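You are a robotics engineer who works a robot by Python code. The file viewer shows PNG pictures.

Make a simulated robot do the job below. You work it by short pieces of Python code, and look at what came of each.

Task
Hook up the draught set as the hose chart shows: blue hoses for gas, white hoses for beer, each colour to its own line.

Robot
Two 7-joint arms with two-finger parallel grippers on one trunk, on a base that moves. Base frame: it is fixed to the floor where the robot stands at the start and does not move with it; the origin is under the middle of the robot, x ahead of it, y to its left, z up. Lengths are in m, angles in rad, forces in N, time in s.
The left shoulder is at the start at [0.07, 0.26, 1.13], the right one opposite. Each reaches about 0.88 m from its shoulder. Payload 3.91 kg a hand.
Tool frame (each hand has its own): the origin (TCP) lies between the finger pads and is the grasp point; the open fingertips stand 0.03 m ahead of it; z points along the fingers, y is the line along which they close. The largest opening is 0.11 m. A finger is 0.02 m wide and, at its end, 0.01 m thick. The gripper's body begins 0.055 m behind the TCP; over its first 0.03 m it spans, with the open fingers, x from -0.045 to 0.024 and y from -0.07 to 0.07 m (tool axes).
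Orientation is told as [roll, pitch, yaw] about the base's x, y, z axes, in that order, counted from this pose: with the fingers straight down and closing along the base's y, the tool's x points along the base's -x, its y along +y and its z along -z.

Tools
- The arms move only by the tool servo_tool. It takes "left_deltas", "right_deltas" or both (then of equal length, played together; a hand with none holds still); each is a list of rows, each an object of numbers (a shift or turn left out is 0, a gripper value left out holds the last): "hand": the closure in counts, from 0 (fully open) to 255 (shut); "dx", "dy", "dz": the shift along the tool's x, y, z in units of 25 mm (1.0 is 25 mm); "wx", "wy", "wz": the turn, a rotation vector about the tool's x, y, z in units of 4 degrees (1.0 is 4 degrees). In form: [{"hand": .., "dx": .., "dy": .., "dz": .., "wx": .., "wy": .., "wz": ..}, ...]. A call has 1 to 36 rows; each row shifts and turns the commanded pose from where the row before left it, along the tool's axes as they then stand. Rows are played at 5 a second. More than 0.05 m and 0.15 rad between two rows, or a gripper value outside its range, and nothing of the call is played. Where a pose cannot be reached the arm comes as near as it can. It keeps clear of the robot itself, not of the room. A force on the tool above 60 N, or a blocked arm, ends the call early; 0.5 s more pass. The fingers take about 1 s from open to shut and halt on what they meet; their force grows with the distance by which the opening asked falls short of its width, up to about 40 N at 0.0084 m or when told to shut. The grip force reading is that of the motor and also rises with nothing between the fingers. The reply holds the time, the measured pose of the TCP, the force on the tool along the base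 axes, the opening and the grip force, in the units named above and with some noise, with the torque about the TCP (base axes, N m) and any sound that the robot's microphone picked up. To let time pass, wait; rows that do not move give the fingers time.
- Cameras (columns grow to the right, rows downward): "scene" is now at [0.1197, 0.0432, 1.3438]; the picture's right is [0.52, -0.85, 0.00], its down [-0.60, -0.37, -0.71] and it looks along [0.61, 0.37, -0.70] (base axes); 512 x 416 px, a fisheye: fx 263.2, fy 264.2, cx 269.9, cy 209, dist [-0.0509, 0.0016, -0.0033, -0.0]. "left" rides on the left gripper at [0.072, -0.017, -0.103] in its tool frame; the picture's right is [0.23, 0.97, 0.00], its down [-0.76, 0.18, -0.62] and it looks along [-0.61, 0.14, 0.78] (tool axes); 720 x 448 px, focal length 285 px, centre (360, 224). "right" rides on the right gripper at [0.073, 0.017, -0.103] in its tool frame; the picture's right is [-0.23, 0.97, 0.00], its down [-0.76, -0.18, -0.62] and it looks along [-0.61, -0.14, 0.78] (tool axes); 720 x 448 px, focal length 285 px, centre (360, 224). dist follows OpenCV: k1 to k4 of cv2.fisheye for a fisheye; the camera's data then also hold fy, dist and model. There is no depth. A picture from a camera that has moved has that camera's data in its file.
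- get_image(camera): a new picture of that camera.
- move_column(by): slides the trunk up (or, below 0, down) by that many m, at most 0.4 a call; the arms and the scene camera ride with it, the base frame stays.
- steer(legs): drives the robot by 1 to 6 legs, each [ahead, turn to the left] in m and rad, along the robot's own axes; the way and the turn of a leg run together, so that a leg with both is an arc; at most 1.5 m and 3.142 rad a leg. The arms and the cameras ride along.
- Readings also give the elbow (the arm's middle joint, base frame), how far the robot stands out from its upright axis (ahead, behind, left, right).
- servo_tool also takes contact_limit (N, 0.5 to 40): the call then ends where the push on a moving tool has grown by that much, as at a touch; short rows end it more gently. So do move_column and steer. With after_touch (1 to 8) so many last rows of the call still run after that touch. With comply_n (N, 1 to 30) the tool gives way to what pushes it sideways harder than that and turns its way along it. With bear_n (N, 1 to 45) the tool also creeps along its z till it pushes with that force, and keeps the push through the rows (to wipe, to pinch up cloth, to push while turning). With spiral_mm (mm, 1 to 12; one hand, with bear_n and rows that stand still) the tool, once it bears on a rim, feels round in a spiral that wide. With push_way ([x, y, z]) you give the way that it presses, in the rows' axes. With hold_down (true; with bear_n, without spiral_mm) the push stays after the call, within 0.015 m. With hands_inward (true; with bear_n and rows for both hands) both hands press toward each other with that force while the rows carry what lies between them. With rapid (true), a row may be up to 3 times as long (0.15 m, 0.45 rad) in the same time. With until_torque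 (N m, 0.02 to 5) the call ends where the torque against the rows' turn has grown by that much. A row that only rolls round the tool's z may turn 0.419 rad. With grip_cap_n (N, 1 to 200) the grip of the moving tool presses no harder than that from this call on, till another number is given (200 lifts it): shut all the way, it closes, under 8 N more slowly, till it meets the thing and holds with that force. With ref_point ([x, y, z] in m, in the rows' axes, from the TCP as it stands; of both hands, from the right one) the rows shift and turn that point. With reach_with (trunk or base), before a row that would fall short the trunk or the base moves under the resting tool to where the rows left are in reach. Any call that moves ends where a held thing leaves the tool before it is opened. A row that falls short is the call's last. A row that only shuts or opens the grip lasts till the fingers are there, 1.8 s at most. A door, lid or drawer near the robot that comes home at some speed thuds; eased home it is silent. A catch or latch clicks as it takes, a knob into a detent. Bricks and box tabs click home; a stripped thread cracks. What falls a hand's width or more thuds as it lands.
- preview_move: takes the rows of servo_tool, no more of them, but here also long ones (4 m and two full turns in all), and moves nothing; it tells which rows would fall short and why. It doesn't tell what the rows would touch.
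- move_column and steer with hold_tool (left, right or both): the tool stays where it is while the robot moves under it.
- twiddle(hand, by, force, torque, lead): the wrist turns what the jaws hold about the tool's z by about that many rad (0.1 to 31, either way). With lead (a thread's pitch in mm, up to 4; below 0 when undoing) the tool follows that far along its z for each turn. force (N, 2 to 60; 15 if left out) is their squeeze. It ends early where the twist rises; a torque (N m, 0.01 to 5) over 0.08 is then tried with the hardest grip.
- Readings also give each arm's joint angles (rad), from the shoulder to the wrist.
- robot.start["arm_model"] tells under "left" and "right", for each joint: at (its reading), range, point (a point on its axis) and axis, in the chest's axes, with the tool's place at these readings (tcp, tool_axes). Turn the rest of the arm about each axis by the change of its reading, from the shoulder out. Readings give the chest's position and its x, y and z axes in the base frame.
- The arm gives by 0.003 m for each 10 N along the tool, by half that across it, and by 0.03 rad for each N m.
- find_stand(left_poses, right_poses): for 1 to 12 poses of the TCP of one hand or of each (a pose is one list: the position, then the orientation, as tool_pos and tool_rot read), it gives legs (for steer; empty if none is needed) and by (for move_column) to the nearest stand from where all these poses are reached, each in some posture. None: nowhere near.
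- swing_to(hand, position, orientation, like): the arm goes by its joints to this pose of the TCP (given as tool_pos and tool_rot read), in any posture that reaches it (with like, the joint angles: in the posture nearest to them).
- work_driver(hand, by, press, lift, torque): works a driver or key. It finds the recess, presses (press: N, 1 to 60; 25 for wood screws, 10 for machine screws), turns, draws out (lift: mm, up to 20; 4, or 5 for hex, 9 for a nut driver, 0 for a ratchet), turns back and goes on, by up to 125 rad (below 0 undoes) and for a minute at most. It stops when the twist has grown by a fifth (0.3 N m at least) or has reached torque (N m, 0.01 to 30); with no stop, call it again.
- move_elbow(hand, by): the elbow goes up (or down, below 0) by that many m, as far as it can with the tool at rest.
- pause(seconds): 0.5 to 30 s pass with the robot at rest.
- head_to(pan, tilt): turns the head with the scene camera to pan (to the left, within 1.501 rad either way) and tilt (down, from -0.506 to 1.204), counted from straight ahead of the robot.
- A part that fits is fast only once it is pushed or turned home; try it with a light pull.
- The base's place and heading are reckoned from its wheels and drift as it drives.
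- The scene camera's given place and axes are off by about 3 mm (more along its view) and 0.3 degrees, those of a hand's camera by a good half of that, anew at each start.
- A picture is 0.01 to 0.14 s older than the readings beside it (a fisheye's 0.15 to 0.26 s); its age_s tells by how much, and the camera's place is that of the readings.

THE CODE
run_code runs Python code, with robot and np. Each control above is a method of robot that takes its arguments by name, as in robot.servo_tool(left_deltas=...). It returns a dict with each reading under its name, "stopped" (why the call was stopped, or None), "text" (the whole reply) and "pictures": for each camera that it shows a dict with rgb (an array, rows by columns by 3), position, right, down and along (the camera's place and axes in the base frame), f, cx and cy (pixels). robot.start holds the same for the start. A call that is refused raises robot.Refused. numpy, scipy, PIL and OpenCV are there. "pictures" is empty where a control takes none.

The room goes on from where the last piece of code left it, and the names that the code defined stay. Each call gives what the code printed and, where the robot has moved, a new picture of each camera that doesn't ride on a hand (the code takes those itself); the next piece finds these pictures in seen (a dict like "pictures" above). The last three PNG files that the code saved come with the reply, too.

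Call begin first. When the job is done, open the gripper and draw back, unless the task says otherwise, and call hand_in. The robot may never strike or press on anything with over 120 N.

Request:
begin()

```text
The code runs in /workdir/runs/start0.
t: 0.0
left_tool_pos: [0.4972, 0.4311, 1.1603]
left_tool_rot: [-0.001, 0.0, -0.001]
left_force: [-0.4, -0.1, 0.2]
left_moment: [-0.03, -0.01, 0.0]
left_opening: 0.11
left_gripper_force: 0.1
left_joint angles: [-0.489, 2.56, 0.538, 1.506, -1.41, 0.843, 2.096]
left_elbow: [0.2466, 0.4559, 1.4047]
right_tool_pos: [0.3168, 0.0046, 1.2103]
right_tool_rot: [-0.001, -0.001, -0.002]
right_force: [0.6, -0.3, 0.1]
right_moment: [0.01, 0.0, 0.02]
right_opening: 0.1099
right_gripper_force: 0.0
right_joint angles: [2.498, 0.045, -1.419, 1.808, -1.459, 0.937, -2.817]
right_elbow: [0.2928, -0.2461, 1.4369]
trunk travel left (down, up): [-0.64, 0.3]
robot x, y, heading: [-0.0019, 0.0021, 0.007]
stands out: [0.55, 0.284, 0.536, 0.324]
chest position: [-0.0004, 0.0016, 1.1307]
chest axes: [[1.0, 0.0, -0.0001], [0.0, 1.0, -0.0002], [0.0001, 0.0002, 1.0]]
head pan, tilt: [0.553, 0.777]
at 0 s; pictures: scene
```

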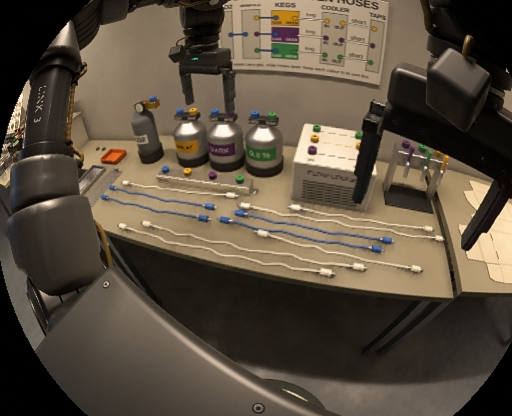

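```python
from PIL import Image
import json
print(robot.start.keys())
for k,v in robot.start.items():
    if k not in('pictures','text'): print(k, v)
for c in ['scene','left','right']:
    r=robot.get_image(camera=c)
    p=r['pictures'][c]
    print({k:v for k,v in p.items() if k!='rgb'})
    im=Image.fromarray(p['rgb'])
    if c=='scene': im=im.resize((1280,1040),Image.LANCZOS)
    im.save(f'{c}.png')
```

```text
dict_keys(['stopped', 'text', 't', 'left_tool_pos', 'left_tool_rot', 'left_force', 'left_moment', 'left_opening', 'left_gripper_force', 'left_joint angles', 'left_elbow', 'right_tool_pos', 'right_tool_rot', 'right_force', 'right_moment', 'right_opening', 'right_gripper_force', 'right_joint angles', 'right_elbow', 'trunk travel left (down, up)', 'robot x, y, heading', 'stands out', 'chest position', 'chest axes', 'head pan, tilt', 'pictures', 'arm_model'])
stopped None
t 0.0
left_tool_pos [0.4972, 0.4311, 1.1603]
left_tool_rot [-0.001, 0.0, -0.001]
left_force [-0.4, -0.1, 0.2]
left_moment [-0.03, -0.01, 0.0]
left_opening 0.11
left_gripper_force 0.1
left_joint angles [-0.489, 2.56, 0.538, 1.506, -1.41, 0.843, 2.096]
left_elbow [0.2466, 0.4559, 1.4047]
right_tool_pos [0.3168, 0.0046, 1.2103]
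right_tool_rot [-0.001, -0.001, -0.002]
right_force [0.6, -0.3, 0.1]
right_moment [0.01, 0.0, 0.02]
right_opening 0.1099
right_gripper_force 0.0
right_joint angles [2.498, 0.045, -1.419, 1.808, -1.459, 0.937, -2.817]
right_elbow [0.2928, -0.2461, 1.4369]
trunk travel left (down, up) [-0.64, 0.3]
robot x, y, heading [-0.0019, 0.0021, 0.007]
stands out [0.55, 0.284, 0.536, 0.324]
chest position [-0.0004, 0.0016, 1.1307]
chest axes [[1.0, 0.0, -0.0001], [0.0, 1.0, -0.0002], [0.0001, 0.0002, 1.0]]
head pan, tilt [0.553, 0.777]
arm_model {'left': {'at': [-0.48799, 2.56005, 0.53774, 1.50674, -1.41005, 0.84282, 2.09649], 'range': [[-1.15192, 2.96706], [-0.40143, 2.56563], [-2.56563, 2.56563], [0.03491, 2.51327], [-1.46608, 1.46608], [-2.00713, 2.00713], [-3.00197, 3.00197]], 'point': [[0.0698, 0.1876, 0.0001], [0.0698, 0.26, 0.0001], [0.1143, 0.3223, 0.0839], [0.2456, 0.4545, 0.2747], [0.4681, 0.3814, 0.2731], [0.4971, 0.4315, 0.2216], [0.4971, 0.4315, 0.1666]], 'axis': [[0.0, -1.0, -0.0002], [0.8834, 0.0001, -0.4687], [-0.3916, -0.5492, -0.7382], [0.2313, 0.7178, -0.6567], [-0.3338, -0.5755, -0.7466], [-0.865, 0.5017, 0.0], [0.0, -0.0001, 1.0]], 'slides': [False, False, False, False, False, False, False], 'tcp': [0.4971, 0.4315, 0.0316], 'tool_axes': [[-1.0, -0.0001, 0.0], [-0.0001, 1.0, 0.0001], [0.0, 0.0001, -1.0]]}, 'right': {'at': [2.49792, 0.04503, -1.41913, 1.80816, -1.45997, 0.93777, -2.81609], 'range': [[-1.15192, 2.96706], [-0.40143, 2.56563], [-2.56563, 2.56563], [0.03491, 2.51327], [-1.46608, 1.46608], [-2.00713, 2.00713], [-3.00197, 3.00197]], 'point': [[0.0698, -0.188, 0.0001], [0.0698, -0.2603, 0.0], [0.1379, -0.2655, 0.0908], [0.2937, -0.2468, 0.3064], [0.2572, -0.0158, 0.3163], [0.3164, 0.0042, 0.2704], [0.3165, 0.0042, 0.2154]], 'axis': [[0.0, -1.0, -0.0002],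 [0.8, 0.0001, -0.6], [0.5994, -0.0452, 0.7992], [-0.7949, -0.151, 0.5876], [0.5605, 0.1883, 0.8065], [-0.3189, 0.9478, 0.0004], [0.0002, 0.0005, -1.0]], 'slides': [False, False, False, False, False, False, False], 'tcp': [0.3165, 0.0043, 0.0804], 'tool_axes': [[-1.0, 0.0009, -0.0002], [0.0009, 1.0, 0.0005], [0.0002, 0.0005, -1.0]]}}
{'position': array([0.1197, 0.0432, 1.3438]), 'right': array([ 5.249e-01, -8.511e-01,  1.000e-04]), 'down': array([-0.5972, -0.3684, -0.7125]), 'along': array([ 0.6065,  0.374 , -0.7016]), 'f': 263.2, 'cx': 269.9, 'cy': 209.0, 'fy': 264.2, 'dist': array([-0.0509,  0.0016, -0.0033, -0.    ]), 'model': 'fisheye', 'age_s': 0.223}
{'position': array([0.4252, 0.4156, 1.2653]), 'right': array([-0.2275,  0.9738,  0.0012]), 'down': array([0.7614, 0.1771, 0.6236]), 'along': array([ 0.607 ,  0.1428, -0.7817]), 'f': 284.9, 'cx': 360.0, 'cy': 224.0, 'age_s': 0.043}
{'position': array([0.244 , 0.0219, 1.3134]), 'right': array([ 2.269e-01,  9.739e-01, -3.000e-04]), 'down': array([ 0.7609, -0.1772,  0.6242]), 'along': array([ 0.6079, -0.1419, -0.7812]), 'f': 284.9, 'cx': 360.0, 'cy': 224.0, 'age_s': 0.04}
at 0 s; pictures: scene.png, left.png, right.png
```

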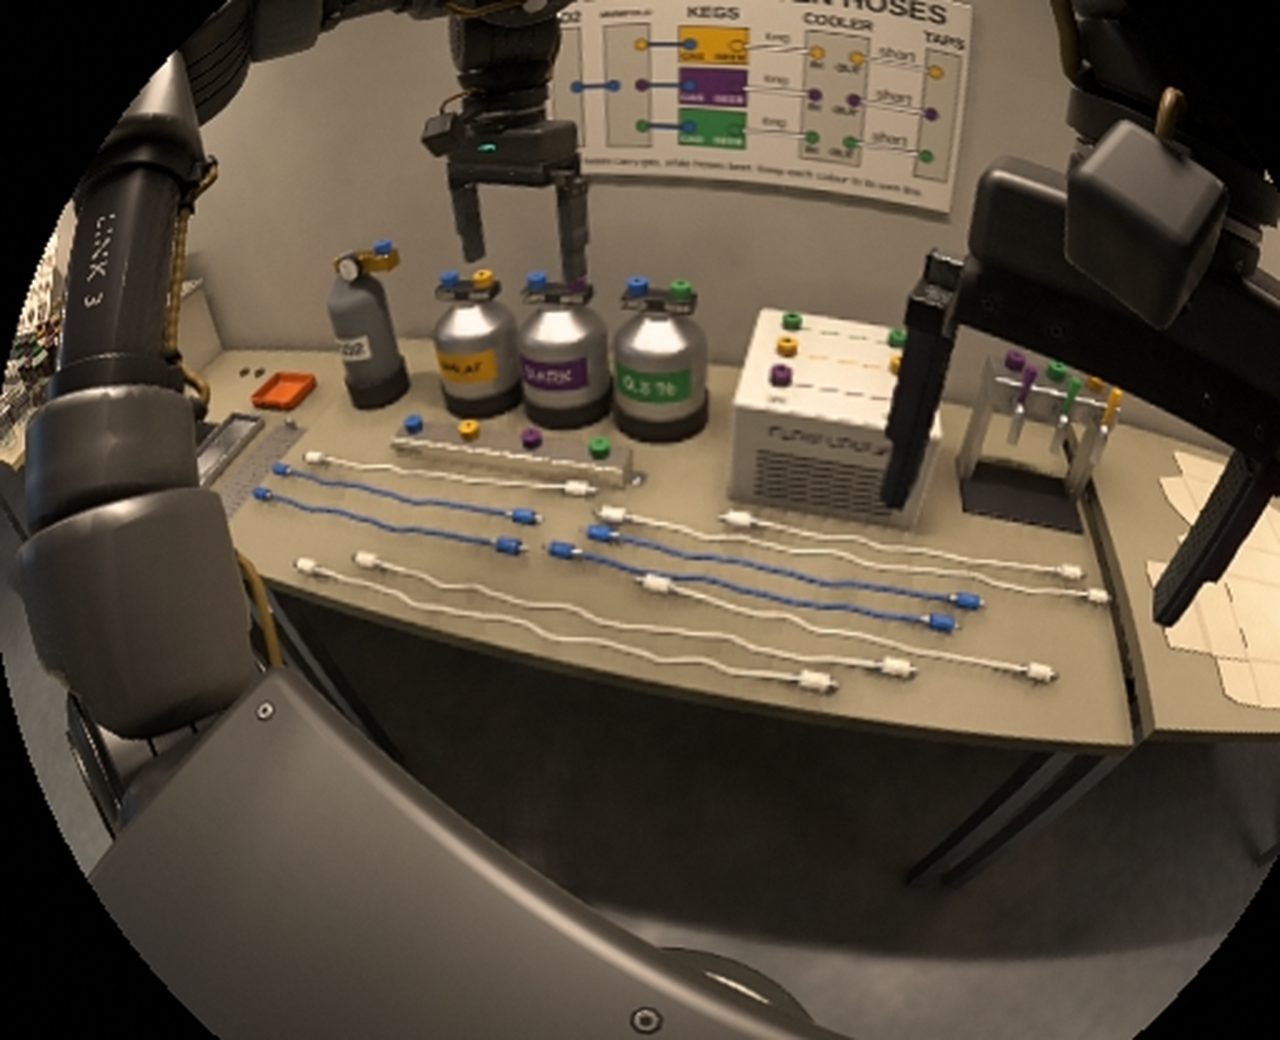

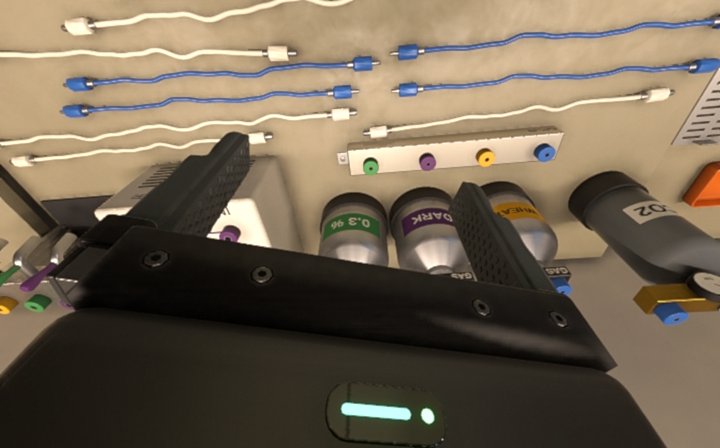

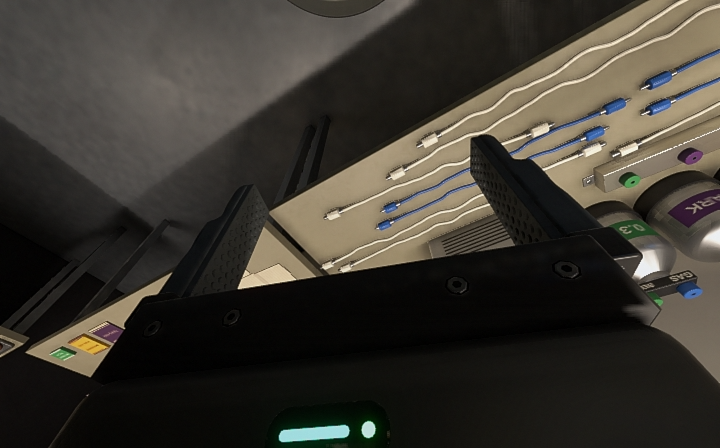

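```python
import time, cv2
from scipy.spatial.transform import Rotation as Rot
from scipy.optimize import least_squares
np.set_printoptions(precision=4,suppress=True,linewidth=160)
R0=np.array([[-1,0,0],[0,1,0],[0,0,-1.]])
def rpy2R(r): return Rot.from_euler('xyz',r).as_matrix()@R0
def R2rpy(R): return Rot.from_matrix(R@R0.T).as_euler('xyz')
def ray(p,u,v):
    if p.get('model')=='fisheye':
        K=np.array([[p['f'],0,p['cx']],[0,p['fy'],p['cy']],[0,0,1.]])
        xd=np.array([(u-p['cx'])/p['f'],(v-p['cy'])/p['fy']]); td=np.linalg.norm(xd); k=p['dist']
        t=td
        for _ in range(20):
            t-= (t*(1+k[0]*t**2+k[1]*t**4+k[2]*t**6+k[3]*t**8)-td)/(1+3*k[0]*t**2+5*k[1]*t**4+7*k[2]*t**6)
        c=np.array([*(np.sin(t)*xd/max(td,1e-9)),np.cos(t)])
    else:
        c=np.array([(u-p['cx'])/p['f'],(v-p['cy'])/p['f'],1.])
    d=c[0]*np.array(p['right'])+c[1]*np.array(p['down'])+c[2]*np.array(p['along'])
    return np.array(p['position'],float),d/np.linalg.norm(d)
def proj(p,X):
    d=np.array(X,float)-p['position']
    c=np.stack([d@p['right'],d@p['down'],d@p['along']],-1)
    if p.get('model')=='fisheye':
        r=np.hypot(c[...,0],c[...,1]); t=np.arctan2(r,c[...,2]);k=p['dist']
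        td=t*(1+k[0]*t**2+k[1]*t**4+k[2]*t**6)
        return np.stack([p['cx']+p['f']*td*c[...,0]/r,p['cy']+p['fy']*td*c[...,1]/r],-1)
    return np.stack([p['cx']+p['f']*c[...,0]/c[...,2],p['cy']+p['f']*c[...,1]/c[...,2]],-1)
def onz(p,u,v,z):
    o,d=ray(p,u,v); return o+d*(z-o[2])/d[2]
def tri(obs):
    A=np.zeros((3,3));b=np.zeros(3)
    for p,u,v in obs:
        o,d=ray(p,u,v); M=np.eye(3)-np.outer(d,d);A+=M;b+=M@o
    X=np.linalg.solve(A,b)
    return X,[np.round(proj(p,X)-[u,v],1) for p,u,v in obs]
def pic(c): return robot.get_image(camera=c)['pictures'][c]
def save(p,name,box=None,s=1,rot=False):
    im=Image.fromarray(p['rgb'] if isinstance(p,dict) else p)
    if box: im=im.crop(box)
    if s!=1: im=im.resize((int(im.width*s),int(im.height*s)),Image.BICUBIC)
    if rot: im=im.rotate(180)
    im.save(name)
S=pic('scene');L=pic('left');Rr=pic('right')
for n,s,l in [('green',(599,447),(371,166)),('purple',(531,438),(428,161)),('yel',(469,429),(486,157)),('blue',(414,424),(545,152)),('plug',(578,488),(378,132)),('plugb',(524,516),(408,89)),('plugw',(657,584),(277,53)),('co2',(382,247),(670,314))]:
    print(n,tri([(S,s[0]/2.5,s[1]/2.5),(L,*l)]))
```

```text
green (array([0.6478, 0.4874, 0.8105]), [array([-0.2,  0.1]), array([-0.4,  0.3])])
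purple (array([0.6162, 0.5812, 0.8106]), [array([-0.3,  0.1]), array([-0.5,  0.4])])
yel (array([0.5855, 0.6745, 0.8126]), [array([-0.2,  0. ]), array([-0.4,  0.2])])
blue (array([0.556 , 0.7707, 0.8077]), [array([-0.3, -0. ]), array([-0.7,  0.2])])
plug (array([0.5987, 0.4886, 0.7752]), [array([-0.2,  0.1]), array([-0.3,  0.3])])
plugb (array([0.5206, 0.5167, 0.7743]), [array([-0.3,  0. ]), array([-0.4,  0.3])])
plugw (array([0.5165, 0.3111, 0.7759]), [array([ 0.1, -0.1]), array([ 0.1, -0.1])])
co2 (array([0.6555, 0.8998, 1.0415]), [array([0.2, 0.1]), array([0.8, 0.2])])
at 0 s; pictures: none, as the robot has not moved
```

```python
r=robot.head_to(pan=0.45,tilt=0.15)
print(r['text'])
p=pic('scene'); save(p,'a.png',s=2.5)
r=robot.head_to(pan=-0.6,tilt=0.6)
p=pic('scene'); save(p,'b.png',s=2)
r=robot.head_to(pan=1.4,tilt=0.6)
p=pic('scene'); save(p,'c.png',s=2)
```

```text
t: 1.4
left_tool_pos: [0.4972, 0.4311, 1.1603]
left_tool_rot: [-0.001, 0.0, -0.001]
left_force: [-0.8, -0.1, -0.2]
left_moment: [-0.02, 0.01, -0.01]
left_opening: 0.11
left_gripper_force: 0.0
left_joint angles: [-0.489, 2.56, 0.538, 1.506, -1.41, 0.843, 2.096]
left_elbow: [0.2466, 0.4559, 1.4047]
right_tool_pos: [0.3169, 0.0046, 1.2103]
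right_tool_rot: [-0.001, -0.001, -0.002]
right_force: [0.6, 0.2, 0.2]
right_moment: [0.01, 0.01, 0.04]
right_opening: 0.1099
right_gripper_force: 0.0
right_joint angles: [2.498, 0.045, -1.419, 1.808, -1.459, 0.937, -2.817]
right_elbow: [0.2928, -0.2461, 1.4369]
trunk travel left (down, up): [-0.64, 0.3]
robot x, y, heading: [-0.0019, 0.0021, 0.007]
stands out: [0.55, 0.284, 0.536, 0.324]
chest position: [-0.0004, 0.0016, 1.1307]
chest axes: [[1.0, 0.0, -0.0002], [0.0, 1.0, -0.0002], [0.0002, 0.0002, 1.0]]
head pan, tilt: [0.452, 0.152]
at 5 s; pictures: scene, a.png, b.png, c.png
```

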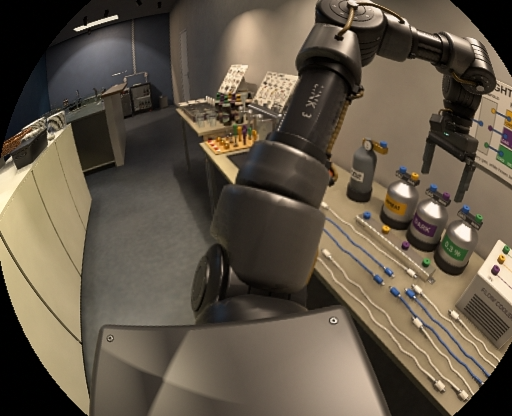

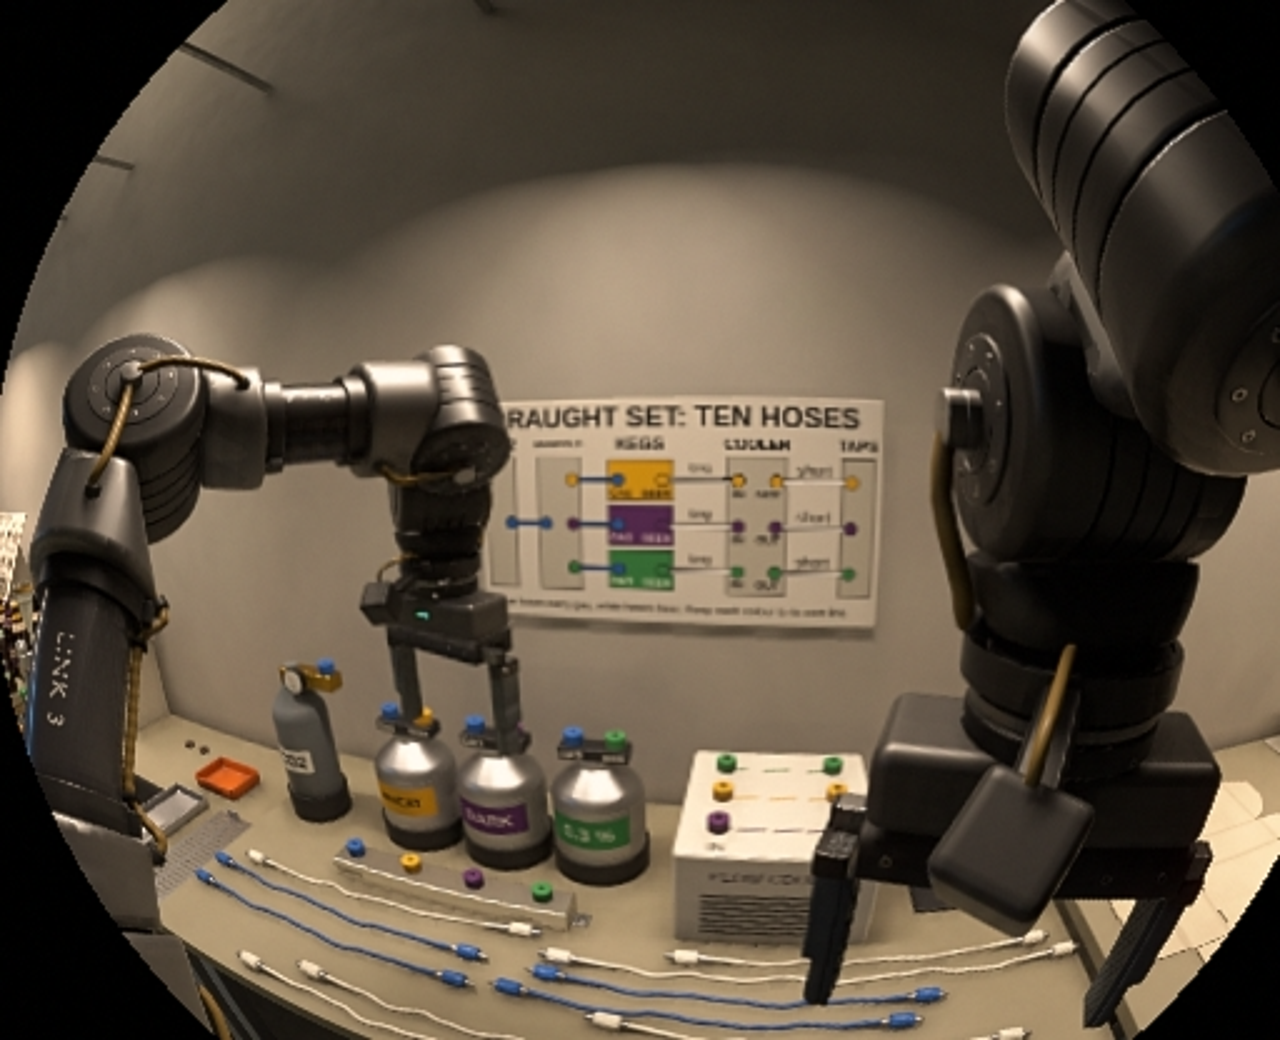

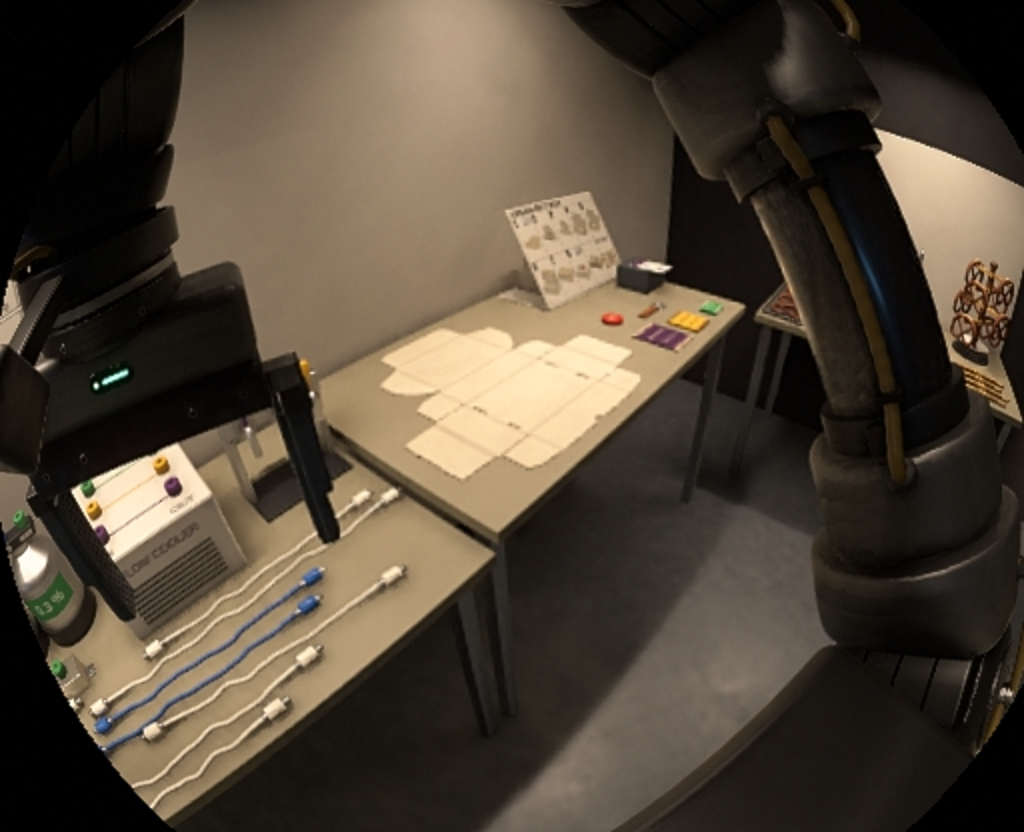

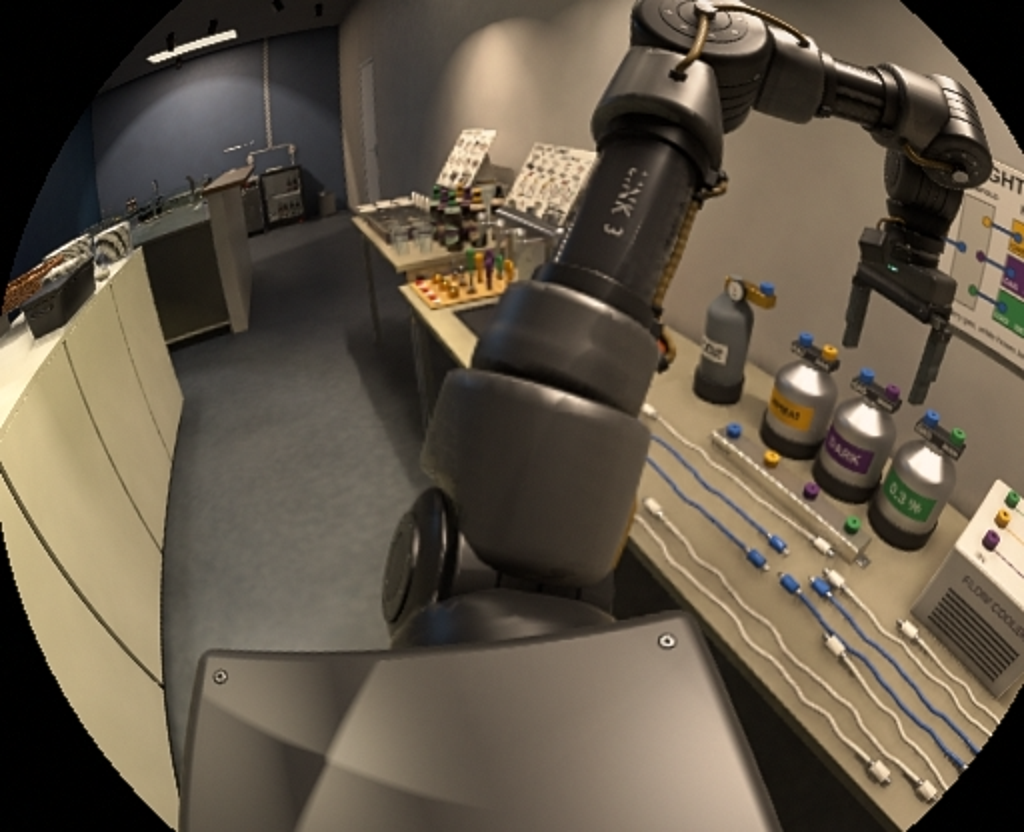

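```python
TH=0.313
U=np.array([np.cos(TH),np.sin(TH),0]);V=np.array([-np.sin(TH),np.cos(TH),0]);Z=np.array([0,0,1.])
RT=np.stack([U,V,Z],1)
def W(u,v=None,z=None):
    if v is None: return RT@np.array(u,float)
    return RT@np.array([u,v,z],float)
def T(X): return RT.T@np.array(X,float)
def ortho(p,z,u0,u1,v0,v1,res=0.001,grid=0.1):
    us=np.arange(u1,u0,-res);vs=np.arange(v1,v0,-res)
    uu,vv=np.meshgrid(us,vs,indexing='ij')
    X=uu[...,None]*U+vv[...,None]*V+z*Z
    q=proj(p,X).astype(np.float32)
    if p.get('model')!='fisheye':
        q[((X-p['position'])@p['along'])<=0]=-10
    im=cv2.remap(p['rgb'],q[...,0],q[...,1],cv2.INTER_CUBIC)
    if grid:
        for u in np.arange(np.ceil(u0/grid)*grid,u1,grid):
            y=int(round((u1-u)/res)); cv2.line(im,(0,y),(12,y),(255,0,0),1); cv2.putText(im,f'{u:.2f}',(14,y+4),0,0.4,(255,0,0),1)
            for v in np.arange(np.ceil(v0/grid)*grid,v1,grid):
                cv2.drawMarker(im,(int(round((v1-v)/res)),y),(255,0,0),0,5,1)
        for v in np.arange(np.ceil(v0/grid)*grid,v1,grid):
            x=int(round((v1-v)/res)); cv2.line(im,(x,0),(x,12),(255,0,0),1); cv2.putText(im,f'{v:.2f}',(x-15,24),0,0.4,(255,0,0),1)
    return im
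save(ortho(S,0.775,0.3,1.15,-0.6,1.0,0.0012),'a.png')
pl=seen['scene']
print('floor of cabinet', T(onz(pl,92,200,0)),T(onz(pl,82,280,0)),T(onz(pl,85,380,0)))
print('top',T(onz(pl,71,125,0.9)),T(onz(pl,0,228,0.9)))
```

```text
floor of cabinet [-0.7791  2.9835  0.    ] [-0.7675  1.6372  0.    ] [-0.7832  0.7529  0.    ]
top [-0.9022  3.3943  0.9   ] [-0.8472  1.1299  0.9   ]
at 5 s; pictures: a.png
```

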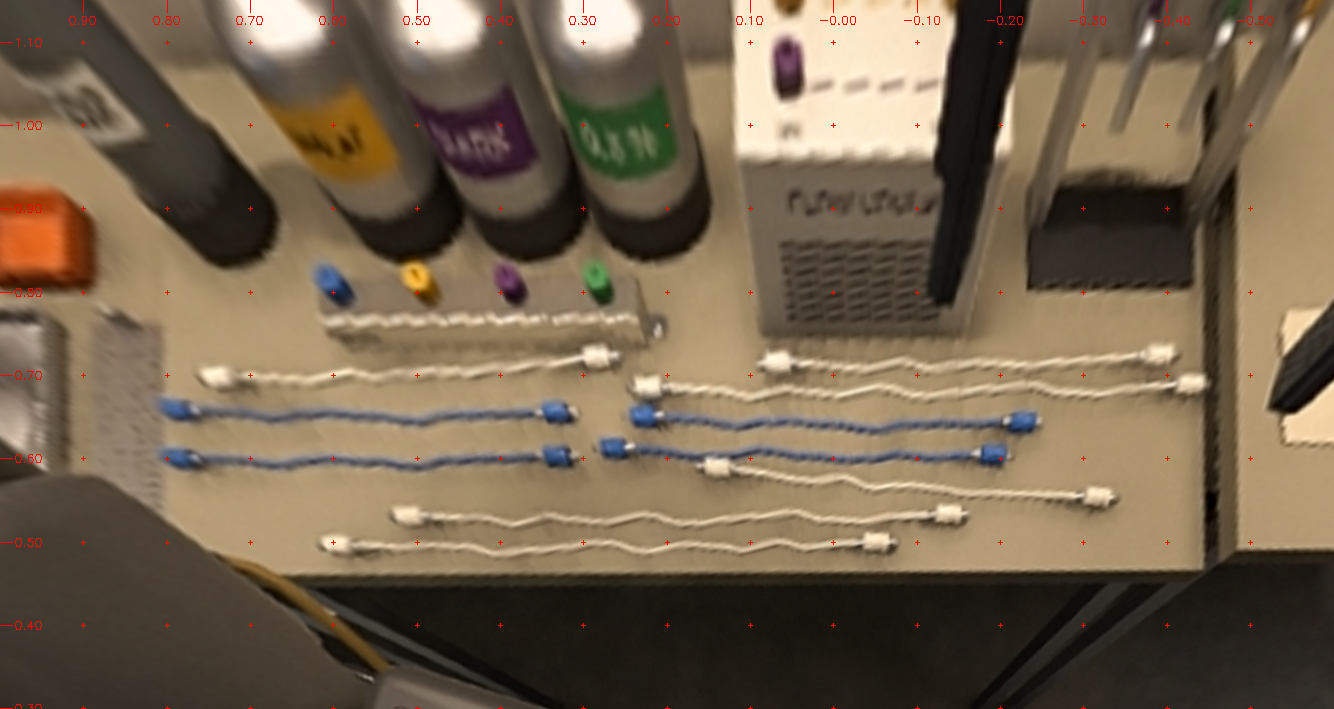

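```python
from scipy.spatial.transform import Slerp
ST={}
def upd(r):
    for k,v in r.items():
        if k not in('pictures',): ST[k]=v
    return r
def state(): return upd(robot.get_image(camera='left'))
r=robot.get_image(camera='left'); print([k for k in r])
r=upd(robot.steer(legs=[[0,TH-0.007]]))
print(r['text'])
robot.head_to(pan=0.2,tilt=0.6)
```

```text
['stopped', 'text', 'taken', 'pictures']
t: 7.3
left_tool_pos: [0.3422, 0.5632, 1.1608]
left_tool_rot: [-0.002, 0.0, 0.306]
left_force: [-0.6, 0.7, 0.5]
left_moment: [0.0, -0.04, -0.02]
left_opening: 0.11
left_gripper_force: 0.2
left_joint angles: [-0.487, 2.56, 0.538, 1.506, -1.41, 0.843, 2.094]
left_elbow: [0.0979, 0.5044, 1.4047]
right_tool_pos: [0.2991, 0.1005, 1.2089]
right_tool_rot: [-0.002, 0.0, 0.306]
right_force: [-0.1, -0.5, 0.2]
right_moment: [0.02, 0.0, 0.01]
right_opening: 0.1099
right_gripper_force: 0.1
right_joint angles: [2.498, 0.044, -1.419, 1.808, -1.459, 0.937, -2.815]
right_elbow: [0.3539, -0.1443, 1.4366]
trunk travel left (down, up): [-0.64, 0.3]
robot x, y, heading: [0.0045, -0.0007, 0.307]
stands out: [0.549, 0.284, 0.537, 0.323]
chest position: [0.0001, 0.0006, 1.1293]
chest axes: [[0.953, 0.3031, 0.0001], [-0.3031, 0.953, -0.0008], [-0.0003, 0.0007, 1.0]]
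head pan, tilt: [1.398, 0.6]
at 9 s; pictures: scene
```

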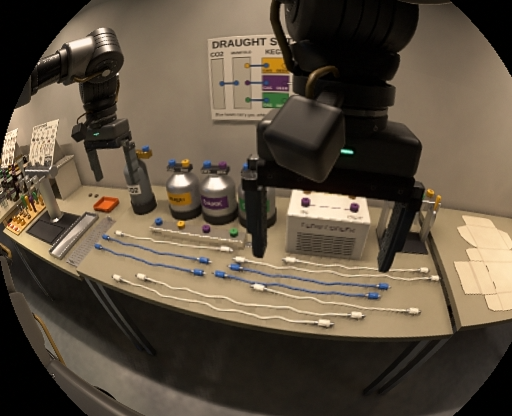

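```python
AM=robot.start['arm_model']
def chest():
    return np.array(ST['chest position']),np.array(ST['chest axes']).T
def fk_c(h,q):
    m=AM[h];Rm=np.eye(3);t=np.zeros(3);pts=[];axs=[]
    for i in range(7):
        a=np.array(m['axis'][i]);a=a/np.linalg.norm(a);p=np.array(m['point'][i])
        pts.append(Rm@p+t);axs.append(Rm@a)
        Ri=Rot.from_rotvec(a*(q[i]-m['at'][i])).as_matrix()
        t=Rm@(p-Ri@p)+t;Rm=Rm@Ri
    return Rm@np.array(m['tcp'])+t,Rm@np.array(m['tool_axes']).T,np.array(pts),np.array(axs)
def fk(h,q,ch=None):
    c,Rc=ch if ch is not None else chest()
    p,Rm,pts,axs=fk_c(h,q)
    return Rc@p+c,Rc@Rm,pts@Rc.T+c,axs@Rc.T
def pose(h): return np.array(ST[h+'_tool_pos']),rpy2R(ST[h+'_tool_rot'])
def qs(h): return np.array(ST[h+'_joint angles'])
for h in('left','right'):
    p,Rm,pts,axs=fk(h,qs(h));p0,Rq=pose(h)
    print(p-p0,Rot.from_matrix(Rm@Rq.T).as_rotvec());print(pts)
def mkrows(p0,Ra,p1,Rb,n=None,step=0.03,astep=0.1,hand=None,ease=False):
    ang=Rot.from_matrix(Ra.T@Rb).magnitude();d=np.linalg.norm(p1-p0)
    if n is None: n=int(max(1,np.ceil(d/step),np.ceil(ang/astep)))
    rv=Rot.from_matrix(Ra.T@Rb).as_rotvec()
    P=[(p0+(p1-p0)*s,Ra@Rot.from_rotvec(rv*s).as_matrix()) for s in np.linspace(0,1,n+1)]
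    return poses2rows(P,hand)
def poses2rows(P,hand=None):
    rows=[]
    for (pa,Ra),(pb,Rb) in zip(P[:-1],P[1:]):
        d=Ra.T@(pb-pa)/0.025;w=Rot.from_matrix(Ra.T@Rb).as_rotvec()/np.radians(4)
        r=dict(dx=float(d[0]),dy=float(d[1]),dz=float(d[2]),wx=float(w[0]),wy=float(w[1]),wz=float(w[2]))
        if hand is not None: r['hand']=hand
        rows.append(r)
    return rows
def brief(h=None):
    for k in ([h] if h else ['left','right']):
        p,Rm=pose(k)
        print(k,'T',T(p),'z',T(Rm[:,2]).round(2),'x',T(Rm[:,0]).round(2),'F',T(ST[k+'_force']).round(1),'M',T(ST[k+'_moment']).round(2),'op',ST[k+'_opening'],'gf',ST[k+'_gripper_force'],'q',qs(k).round(2))
def extra(r):
    ks=('t:','left_','right_','trunk travel','robot x','stands out','chest ','head pan')
    e=[l for l in r['text'].split('\n') if l and not l.startswith(ks)]
    if e or r['stopped']: print('  >>',r['stopped'],e)
def servo(**kw):
    r=upd(robot.servo_tool(**kw));extra(r);return r
def move(left=None,right=None,step=0.03,astep=0.1,**kw):
    tg={k:v for k,v in(('left',left),('right',right)) if v is not None}
    n=1
    for h,(p,Rm) in tg.items():
        p0,Ra=pose(h); n=max(n,len(mkrows(p0,Ra,np.array(p),Rm if Rm is not None else Ra,step=step,astep=astep)))
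    rows={h:mkrows(*pose(h),np.array(p),Rm if Rm is not None else pose(h)[1],n=n) for h,(p,Rm) in tg.items()}
    for i in range(0,n,36):
        r=servo(**{h+'_deltas':rows[h][i:i+36] for h in rows},**kw)
        if r['stopped']: break
    for h,(p,Rm) in tg.items():
        e=np.linalg.norm(pose(h)[0]-p);ea=0 if Rm is None else Rot.from_matrix(pose(h)[1].T@Rm).magnitude()
        if e>0.003 or ea>0.03: print('  !! ',h,'off by',round(e,4),round(ea,3))
    return r
def prev(h,p,Rm):
    r=robot.preview_move(**{h+'_deltas':mkrows(*pose(h),np.array(p),Rm,n=12)});print(r['text']);return r
def TR(zdir,xhint):
    z=np.array(zdir,float);z/=np.linalg.norm(z);x=np.array(xhint,float);x=x-z*(x@z);x/=np.linalg.norm(x)
    return RT@np.stack([x,np.cross(z,x),z],1)
prev('left',W(0.7,0.2,1.35),TR([1,0,0.6],[0,0,-1]))
prev('right',W(0.45,-0.25,1.2),TR([0.3,0,-1],[-1,0,0]))
```

```text
[ 0.001  -0.0007  0.0004] [ 0.0013 -0.0014 -0.0002]
[[ 0.0098  0.2005  1.1293]
 [-0.0122  0.2695  1.1292]
 [ 0.0112  0.3424  1.213 ]
 [ 0.096   0.5083  1.4038]
 [ 0.3302  0.5061  1.4027]
 [ 0.3428  0.5627  1.3512]
 [ 0.3429  0.5626  1.2962]]
[0.0011 0.0006 0.0007] [ 0.0021 -0.0003  0.0014]
[[ 0.1236 -0.1574  1.1296]
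 [ 0.1455 -0.2263  1.1295]
 [ 0.2119 -0.2105  1.2203]
 [ 0.3546 -0.145   1.4359]
 [ 0.2496  0.064   1.4455]
 [ 0.2999  0.1011  1.3996]
 [ 0.3001  0.1011  1.3446]]
every row is in reach
right hand would fall short: row 8, 9, 10, 11, 12 (row 8: joint 1, 7 at its end (1 is at the shoulder); short by 0.004 m and 0.0 rad; another posture of the arm reaches the last pose; with reach_with the robot looks for a place from which the rows are in reach)
at 9 s; pictures: scene
```

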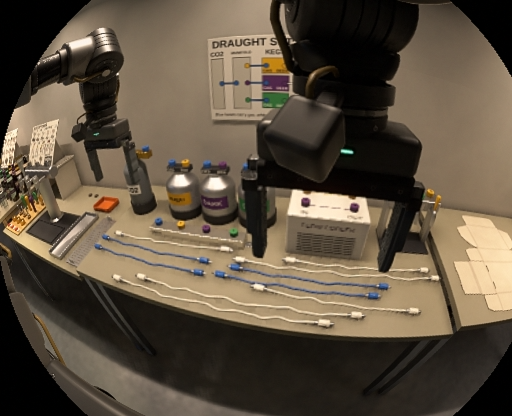

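```python
move(left=(W(0.68,0.2,1.38),TR([1,0,0.7],[0,0,-1])))
brief()
p=pic('left');save(p,'a.png',s=2,rot=True)
```

```text
>> None ["left joints allow a turn about the tool's z of: [4.014, -1.92]"]
left T [0.68   0.1991 1.381 ] z [0.82 0.   0.57] x [ 0.57  0.   -0.82] F [-0.4  0.6 -0.4] M [-0.02  0.01  0.02] op 0.11 gf 0.1 q [-1.1   2.56  1.13  1.75  0.92 -1.1   1.1 ]
right T [0.3159 0.0037 1.2091] z [-0. -0. -1.] x [-1.    0.01  0.  ] F [-0.   0.6  0.7] M [-0.01  0.01 -0.02] op 0.1099 gf 0.1 q [ 2.5   0.04 -1.42  1.81 -1.46  0.94 -2.81]
at 14 s; pictures: scene, a.png
```

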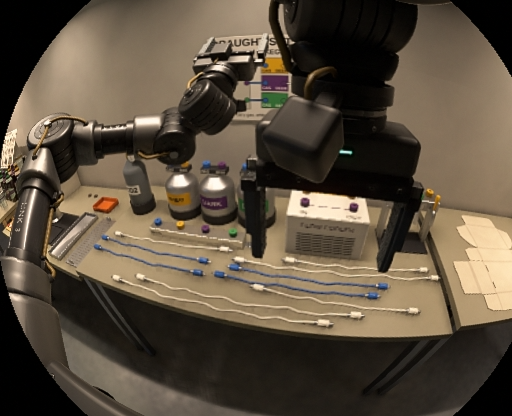

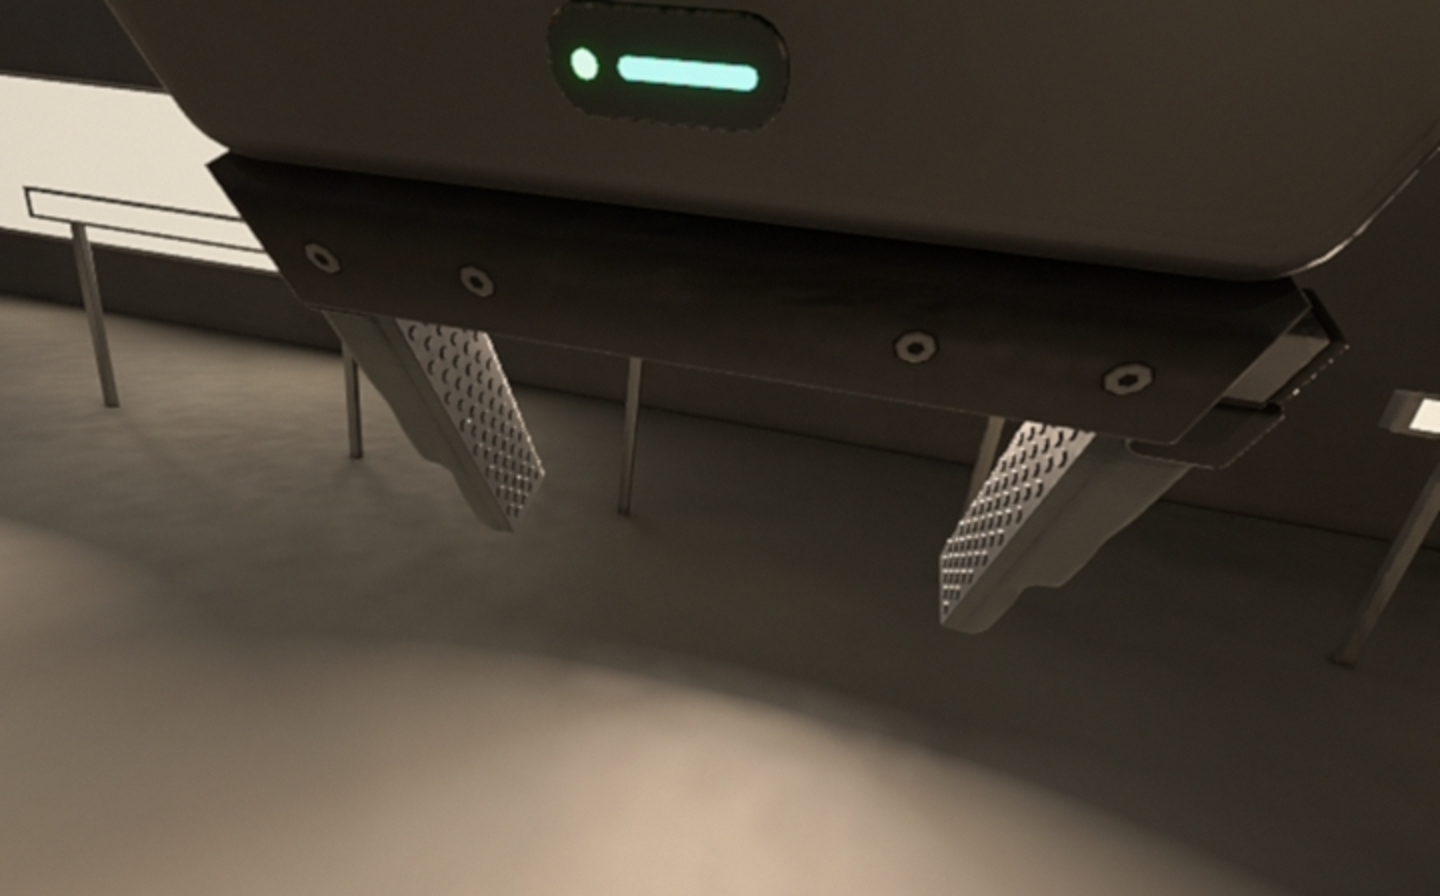

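```python
move(left=(W(0.72,0.2,1.38),TR([1,0,-0.35],[0,0,-1])))
brief('left')
p=pic('left');save(p,'a.png',s=2,rot=True)
```

```text
>> None ['left hand out of reach, approached as far as the arm can: row 6 (row 6: joint 2 at its end (1 is at the shoulder); short by 0.003 m and 0.07 rad)', "left joints allow a turn about the tool's z of: [5.236, -0.873]"]
  !!  left off by 0.0176 0.448
left T [0.7026 0.2024 1.3802] z [0.99 0.   0.11] x [ 0.11 -0.   -0.99] F [ 0.3 -0.3  0.8] M [ 0.01 -0.03 -0.02] op 0.11 gf 0.0 q [-1.09  2.56  1.75  1.66 -0.89 -0.96  2.18]
at 16 s; pictures: scene, a.png
```

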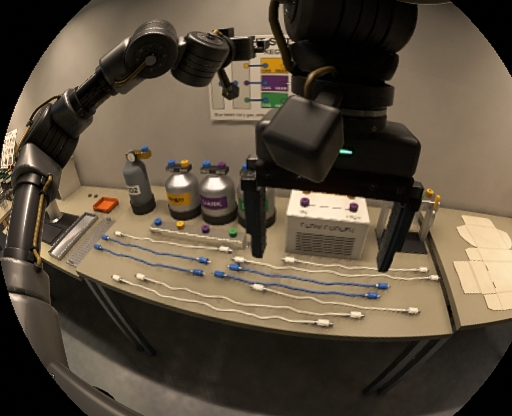

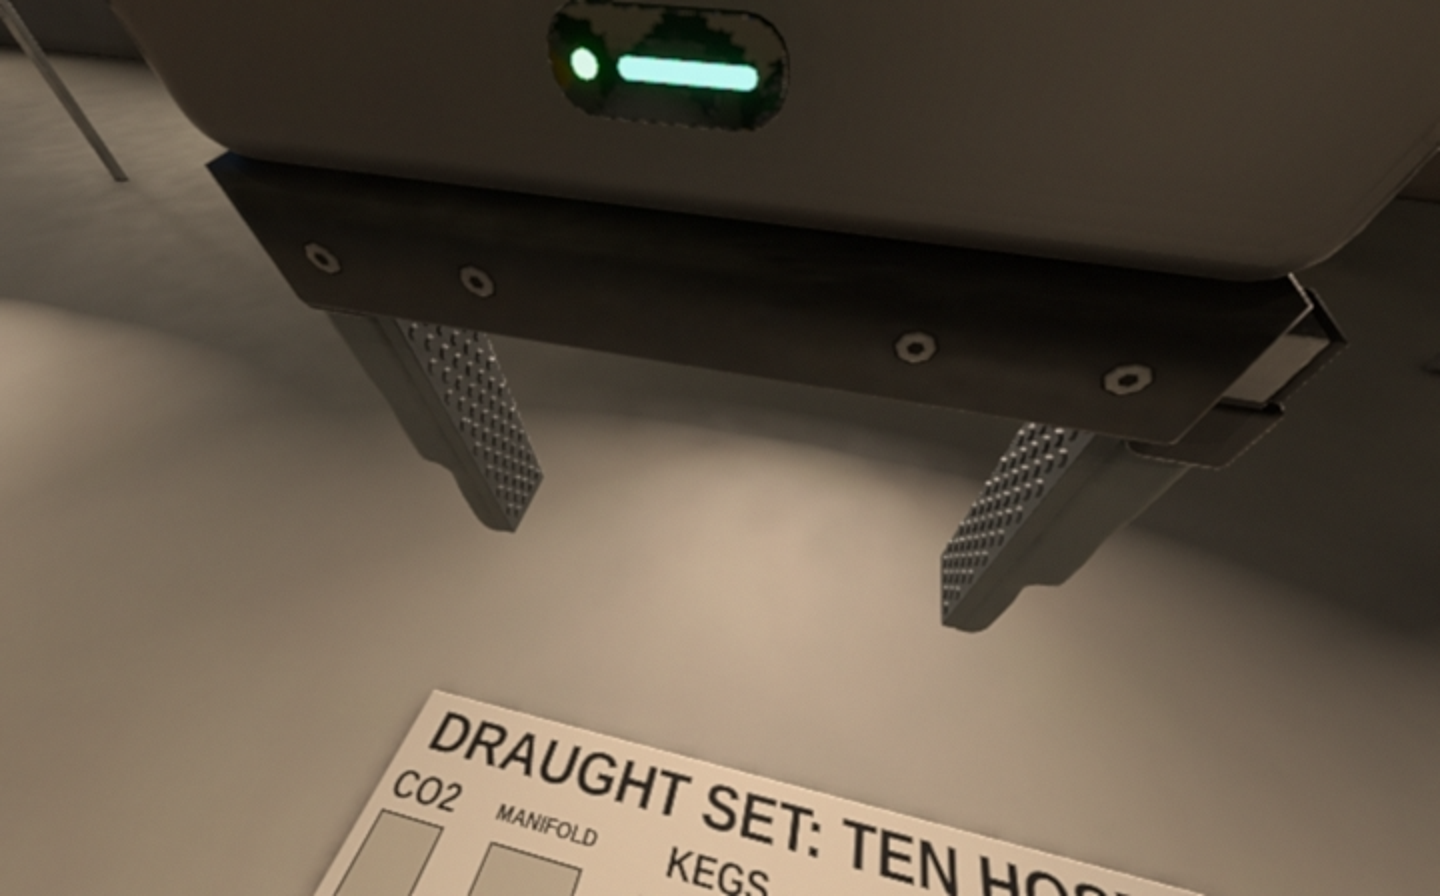

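```python
def _rod(a,t):
    K=np.array([[0,-a[2],a[1]],[a[2],0,-a[0]],[-a[1],a[0],0]]);return np.eye(3)+np.sin(t)*K+(1-np.cos(t))*K@K
MD={}
for h in AM:
    m=AM[h];ax=np.array(m['axis']);ax/=np.linalg.norm(ax,axis=1)[:,None]
    Ks=[np.array([[0,-a[2],a[1]],[a[2],0,-a[0]],[-a[1],a[0],0]]) for a in ax]
    MD[h]=dict(ax=ax,pt=np.array(m['point']),at=np.array(m['at']),rg=np.array(m['range']),tcp=np.array(m['tcp']),R=Rot.from_matrix(np.array(m['tool_axes']).T).as_matrix(),K=Ks,K2=[k@k for k in Ks])
I3=np.eye(3)
def fk_c(h,q):
    m=MD[h];Rm=I3;t=np.zeros(3);pts=np.zeros((7,3));axs=np.zeros((7,3));d=q-m['at'];s=np.sin(d);c=1-np.cos(d)
    for i in range(7):
        p=m['pt'][i];pts[i]=Rm@p+t;axs[i]=Rm@m['ax'][i]
        Rm=Rm@(I3+s[i]*m['K'][i]+c[i]*m['K2'][i]);t=pts[i]-Rm@p
    return Rm@m['tcp']+t,Rm@m['R'],pts,axs
def logR(Rm):
    v=np.array([Rm[2,1]-Rm[1,2],Rm[0,2]-Rm[2,0],Rm[1,0]-Rm[0,1]])/2;s=np.linalg.norm(v);c=(np.trace(Rm)-1)/2
    return v*(np.arctan2(s,c)/s) if s>1e-9 else v
def ik(h,p,Rm,q0,ch=None,it=60,center=0.0,marg=0.02):
    c,Rc=ch if ch is not None else chest()
    pc=Rc.T@(p-c);Rt=Rc.T@Rm;rg=MD[h]['rg'];q=np.array(q0,float);mid=rg.mean(1);half=(rg[:,1]-rg[:,0])/2
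    for k in range(it):
        pp,RR,pts,axs=fk_c(h,q)
        e=np.r_[pc-pp,0.25*logR(Rt@RR.T)]
        if np.linalg.norm(e)<2e-4 and (center==0 or k>it//2): return q,True
        J=np.vstack([np.cross(axs,pp-pts).T,0.25*axs.T])
        w=np.ones(7)
        for _ in range(2):
            Jw=J*w;Ji=Jw.T@np.linalg.inv(Jw@Jw.T+1e-4*np.eye(6));dq=w*(Ji@e)
            bad=((q+dq<rg[:,0]+marg)&(dq<0))|((q+dq>rg[:,1]-marg)&(dq>0))
            if not bad.any():break
            w[bad]=0
        if center and k<=it//2:
            x=(q-mid)/half;g=-x**5/half
            n=np.linalg.svd(J)[2][-1];dq=dq+n*np.clip(center*(n@g),-0.15,0.15)
        mx=np.abs(dq).max()
        if mx>0.4:dq*=0.4/mx
        q=np.clip(q+dq,rg[:,0]+marg,rg[:,1]-marg)
    return q,np.linalg.norm(e)<1e-3
def margin(h,q):
    rg=MD[h]['rg'];return np.minimum(q-rg[:,0],rg[:,1]-q)
rng=np.random.default_rng(0)
def iks(h,p,Rm,ch=None,n=30,show=True):
    rg=MD[h]['rg'];out=[]
    for i in range(n):
        q,ok=ik(h,p,Rm,rng.uniform(rg[:,0],rg[:,1]),ch,center=1.0,it=80)
        if ok and all(np.abs(q-o).max()>0.3 for o in out): out.append(q)
    out.sort(key=lambda q:-margin(h,q).min())
    if show:
        for q in out: print(q.round(2),'marg',margin(h,q).min().round(2),'elbow',T(fk(h,q,ch)[2][3]).round(2))
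    return out
t=time.time()
iks('left',W(0.68,0.2,1.3),TR([1,0,-0.45],[0,0,-1]));print()
iks('left',W(0.5,0.4,1.1),TR([0.3,0,-1],[-1,0,0]));print()
iks('right',W(0.45,-0.25,1.1),TR([0.3,0,-1],[-1,0,0]));print(time.time()-t)
```

```text
[ 2.35  0.47 -1.77  1.58 -1.2  -0.33  2.66] marg 0.27 elbow [0.33 0.4  1.37]
[ 1.35 -0.06 -0.08  1.69 -0.14 -1.89  0.22] marg 0.11 elbow [0.45 0.23 1.08]
[ 1.37  0.04 -0.28  1.68  0.28 -1.9  -0.  ] marg 0.11 elbow [0.45 0.26 1.08]

[-0.42  2.35  0.6   1.95 -1.09  0.42  2.56] marg 0.21 elbow [0.21 0.51 1.37]
[ 2.56  0.89 -2.24  1.93 -1.34  0.36  2.51] marg 0.13 elbow [0.23 0.54 1.33]
[ 2.69 -0.08  2.46  1.99  0.56  0.5   2.94] marg 0.06 elbow [0.26 0.25 1.46]

4.069181680679321
at 16 s; pictures: none, as the robot has not moved
```

```python
Rs=TR([0.62,0,-0.78],[1,0,0])
iks('left',W(0.5,0.4,1.15),Rs);print()
iks('right',W(0.5,-0.3,1.15),Rs);print()
iks('left',W(0.42,0.5,1.25),TR([1,0,-0.3],[0,0,1]));print()
iks('right',W(0.42,-0.4,1.25),TR([1,0,-0.3],[0,0,1]));print()
```

```text
[-0.21  2.24  0.56  2.15 -1.    0.12 -0.49] marg 0.33 elbow [0.15 0.55 1.37]
[ 2.63 -0.25  2.06  2.15  1.04  0.11 -0.27] marg 0.15 elbow [0.26 0.19 1.45]
[ 2.62  1.06 -2.04  2.14 -1.36  0.07 -0.52] marg 0.11 elbow [0.19 0.58 1.3 ]

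[ 2.58  0.79 -2.03  2.23 -1.26  0.06 -0.17] marg 0.21 elbow [ 0.23 -0.51  1.37]
[-0.41  2.42  0.87  2.24 -1.07  0.07 -0.17] marg 0.14 elbow [ 0.2  -0.49  1.4 ]

[ 0.9   2.   -0.25  2.31 -0.83 -0.1  -0.84] marg 0.21 elbow [-0.03  0.61  1.25]
[ 2.95  0.12  1.81  2.31  1.31 -0.1  -0.84] marg 0.02 elbow [0.15 0.34 1.49]
at 16 s; pictures: none, as the robot has not moved
```

```python
r=upd(robot.move_column(by=0.2));extra(r);brief();print(ST['chest position'])
iks('left',W(0.52,0.4,1.15),Rs);print()
iks('right',W(0.52,-0.3,1.15),Rs);print()
iks('left',W(0.6,0.3,1.25),TR([1,0,0.2],[0,0,1]));print()
iks('right',W(0.6,-0.3,1.25),TR([1,0,0.2],[0,0,1]));print()
```

```text
left T [0.7012 0.2028 1.5784] z [0.99 0.   0.11] x [ 0.11  0.   -0.99] F [-0.1 -0.7 -0.5] M [ 0.02 -0.01  0.01] op 0.11 gf 0.1 q [-1.09  2.56  1.75  1.66 -0.89 -0.96  2.18]
right T [0.3162 0.0033 1.4099] z [-0. -0. -1.] x [-1.    0.01  0.  ] F [0.5 0.5 0. ] M [ 0.   -0.02 -0.04] op 0.1099 gf 0.0 q [ 2.5   0.04 -1.42  1.8  -1.46  0.94 -2.82]
[-0.0006, 0.0004, 1.3288]
[ 1.89  1.2  -1.82  2.23 -1.18 -0.45 -0.61] marg 0.28 elbow [0.23 0.6  1.37]
[ 2.2  -0.09  2.26  2.23  1.01 -0.44 -0.45] marg 0.28 elbow [0.39 0.25 1.54]
[-0.8   2.08  0.65  2.24 -0.84 -0.43 -0.59] marg 0.28 elbow [0.23 0.58 1.45]
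[-1.12  1.96  1.15  2.23 -1.1  -0.44 -0.61] marg 0.03 elbow [0.23 0.6  1.39]

[ 2.05  0.82 -2.08  2.32 -1.15 -0.53 -0.15] marg 0.19 elbow [ 0.32 -0.52  1.44]
[-0.9   2.43  0.74  2.32 -0.89 -0.53 -0.15] marg 0.13 elbow [ 0.32 -0.49  1.5 ]
[ 2.29 -0.34  2.49  2.32  0.8  -0.53 -0.17] marg 0.06 elbow [ 0.36 -0.15  1.55]

[ 1.01  0.9  -1.53  2.21  1.27 -0.8  -2.77] marg 0.2 elbow [0.29 0.54 1.19]
[ 0.58  0.78 -0.86  2.22  0.84 -0.77 -2.81] marg 0.19 elbow [0.24 0.51 1.1 ]
[ 1.98  0.57 -2.44  2.21 -1.23 -1.86  0.37] marg 0.13 elbow [0.38 0.45 1.44]
[ 0.34  0.5  -0.34  2.23  0.38 -0.76 -2.87] marg 0.13 elbow [0.21 0.43 1.02]
[ 0.31  0.04  0.18  2.23 -0.24 -0.75 -2.96] marg 0.04 elbow [0.21 0.28 0.98]
[ 2.03 -0.38  2.51  2.23  0.59 -1.83  0.14] marg 0.02 elbow [0.4  0.14 1.47]

[ 0.61  0.79 -0.91  2.21  0.86 -0.77 -2.8 ] marg 0.2 elbow [ 0.25 -0.51  1.11]
[ 0.36  0.51 -0.38  2.22  0.41 -0.75 -2.86] marg 0.14 elbow [ 0.21 -0.44  1.03]
[ 1.98  0.55 -2.45  2.2  -1.22 -1.85  0.39] marg 0.12 elbow [ 0.38 -0.44  1.44]
[ 0.3   0.24 -0.05  2.22  0.03 -0.75 -2.92] marg 0.08 elbow [ 0.21 -0.35  0.99]
[ 0.32 -0.01  0.22  2.22 -0.3  -0.75 -2.97] marg 0.03 elbow [ 0.22 -0.26  0.98]
[ 2.03 -0.38  2.52  2.22  0.59 -1.82  0.13] marg 0.02 elbow [ 0.4  -0.14  1.47]
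at 19 s; pictures: scene
```

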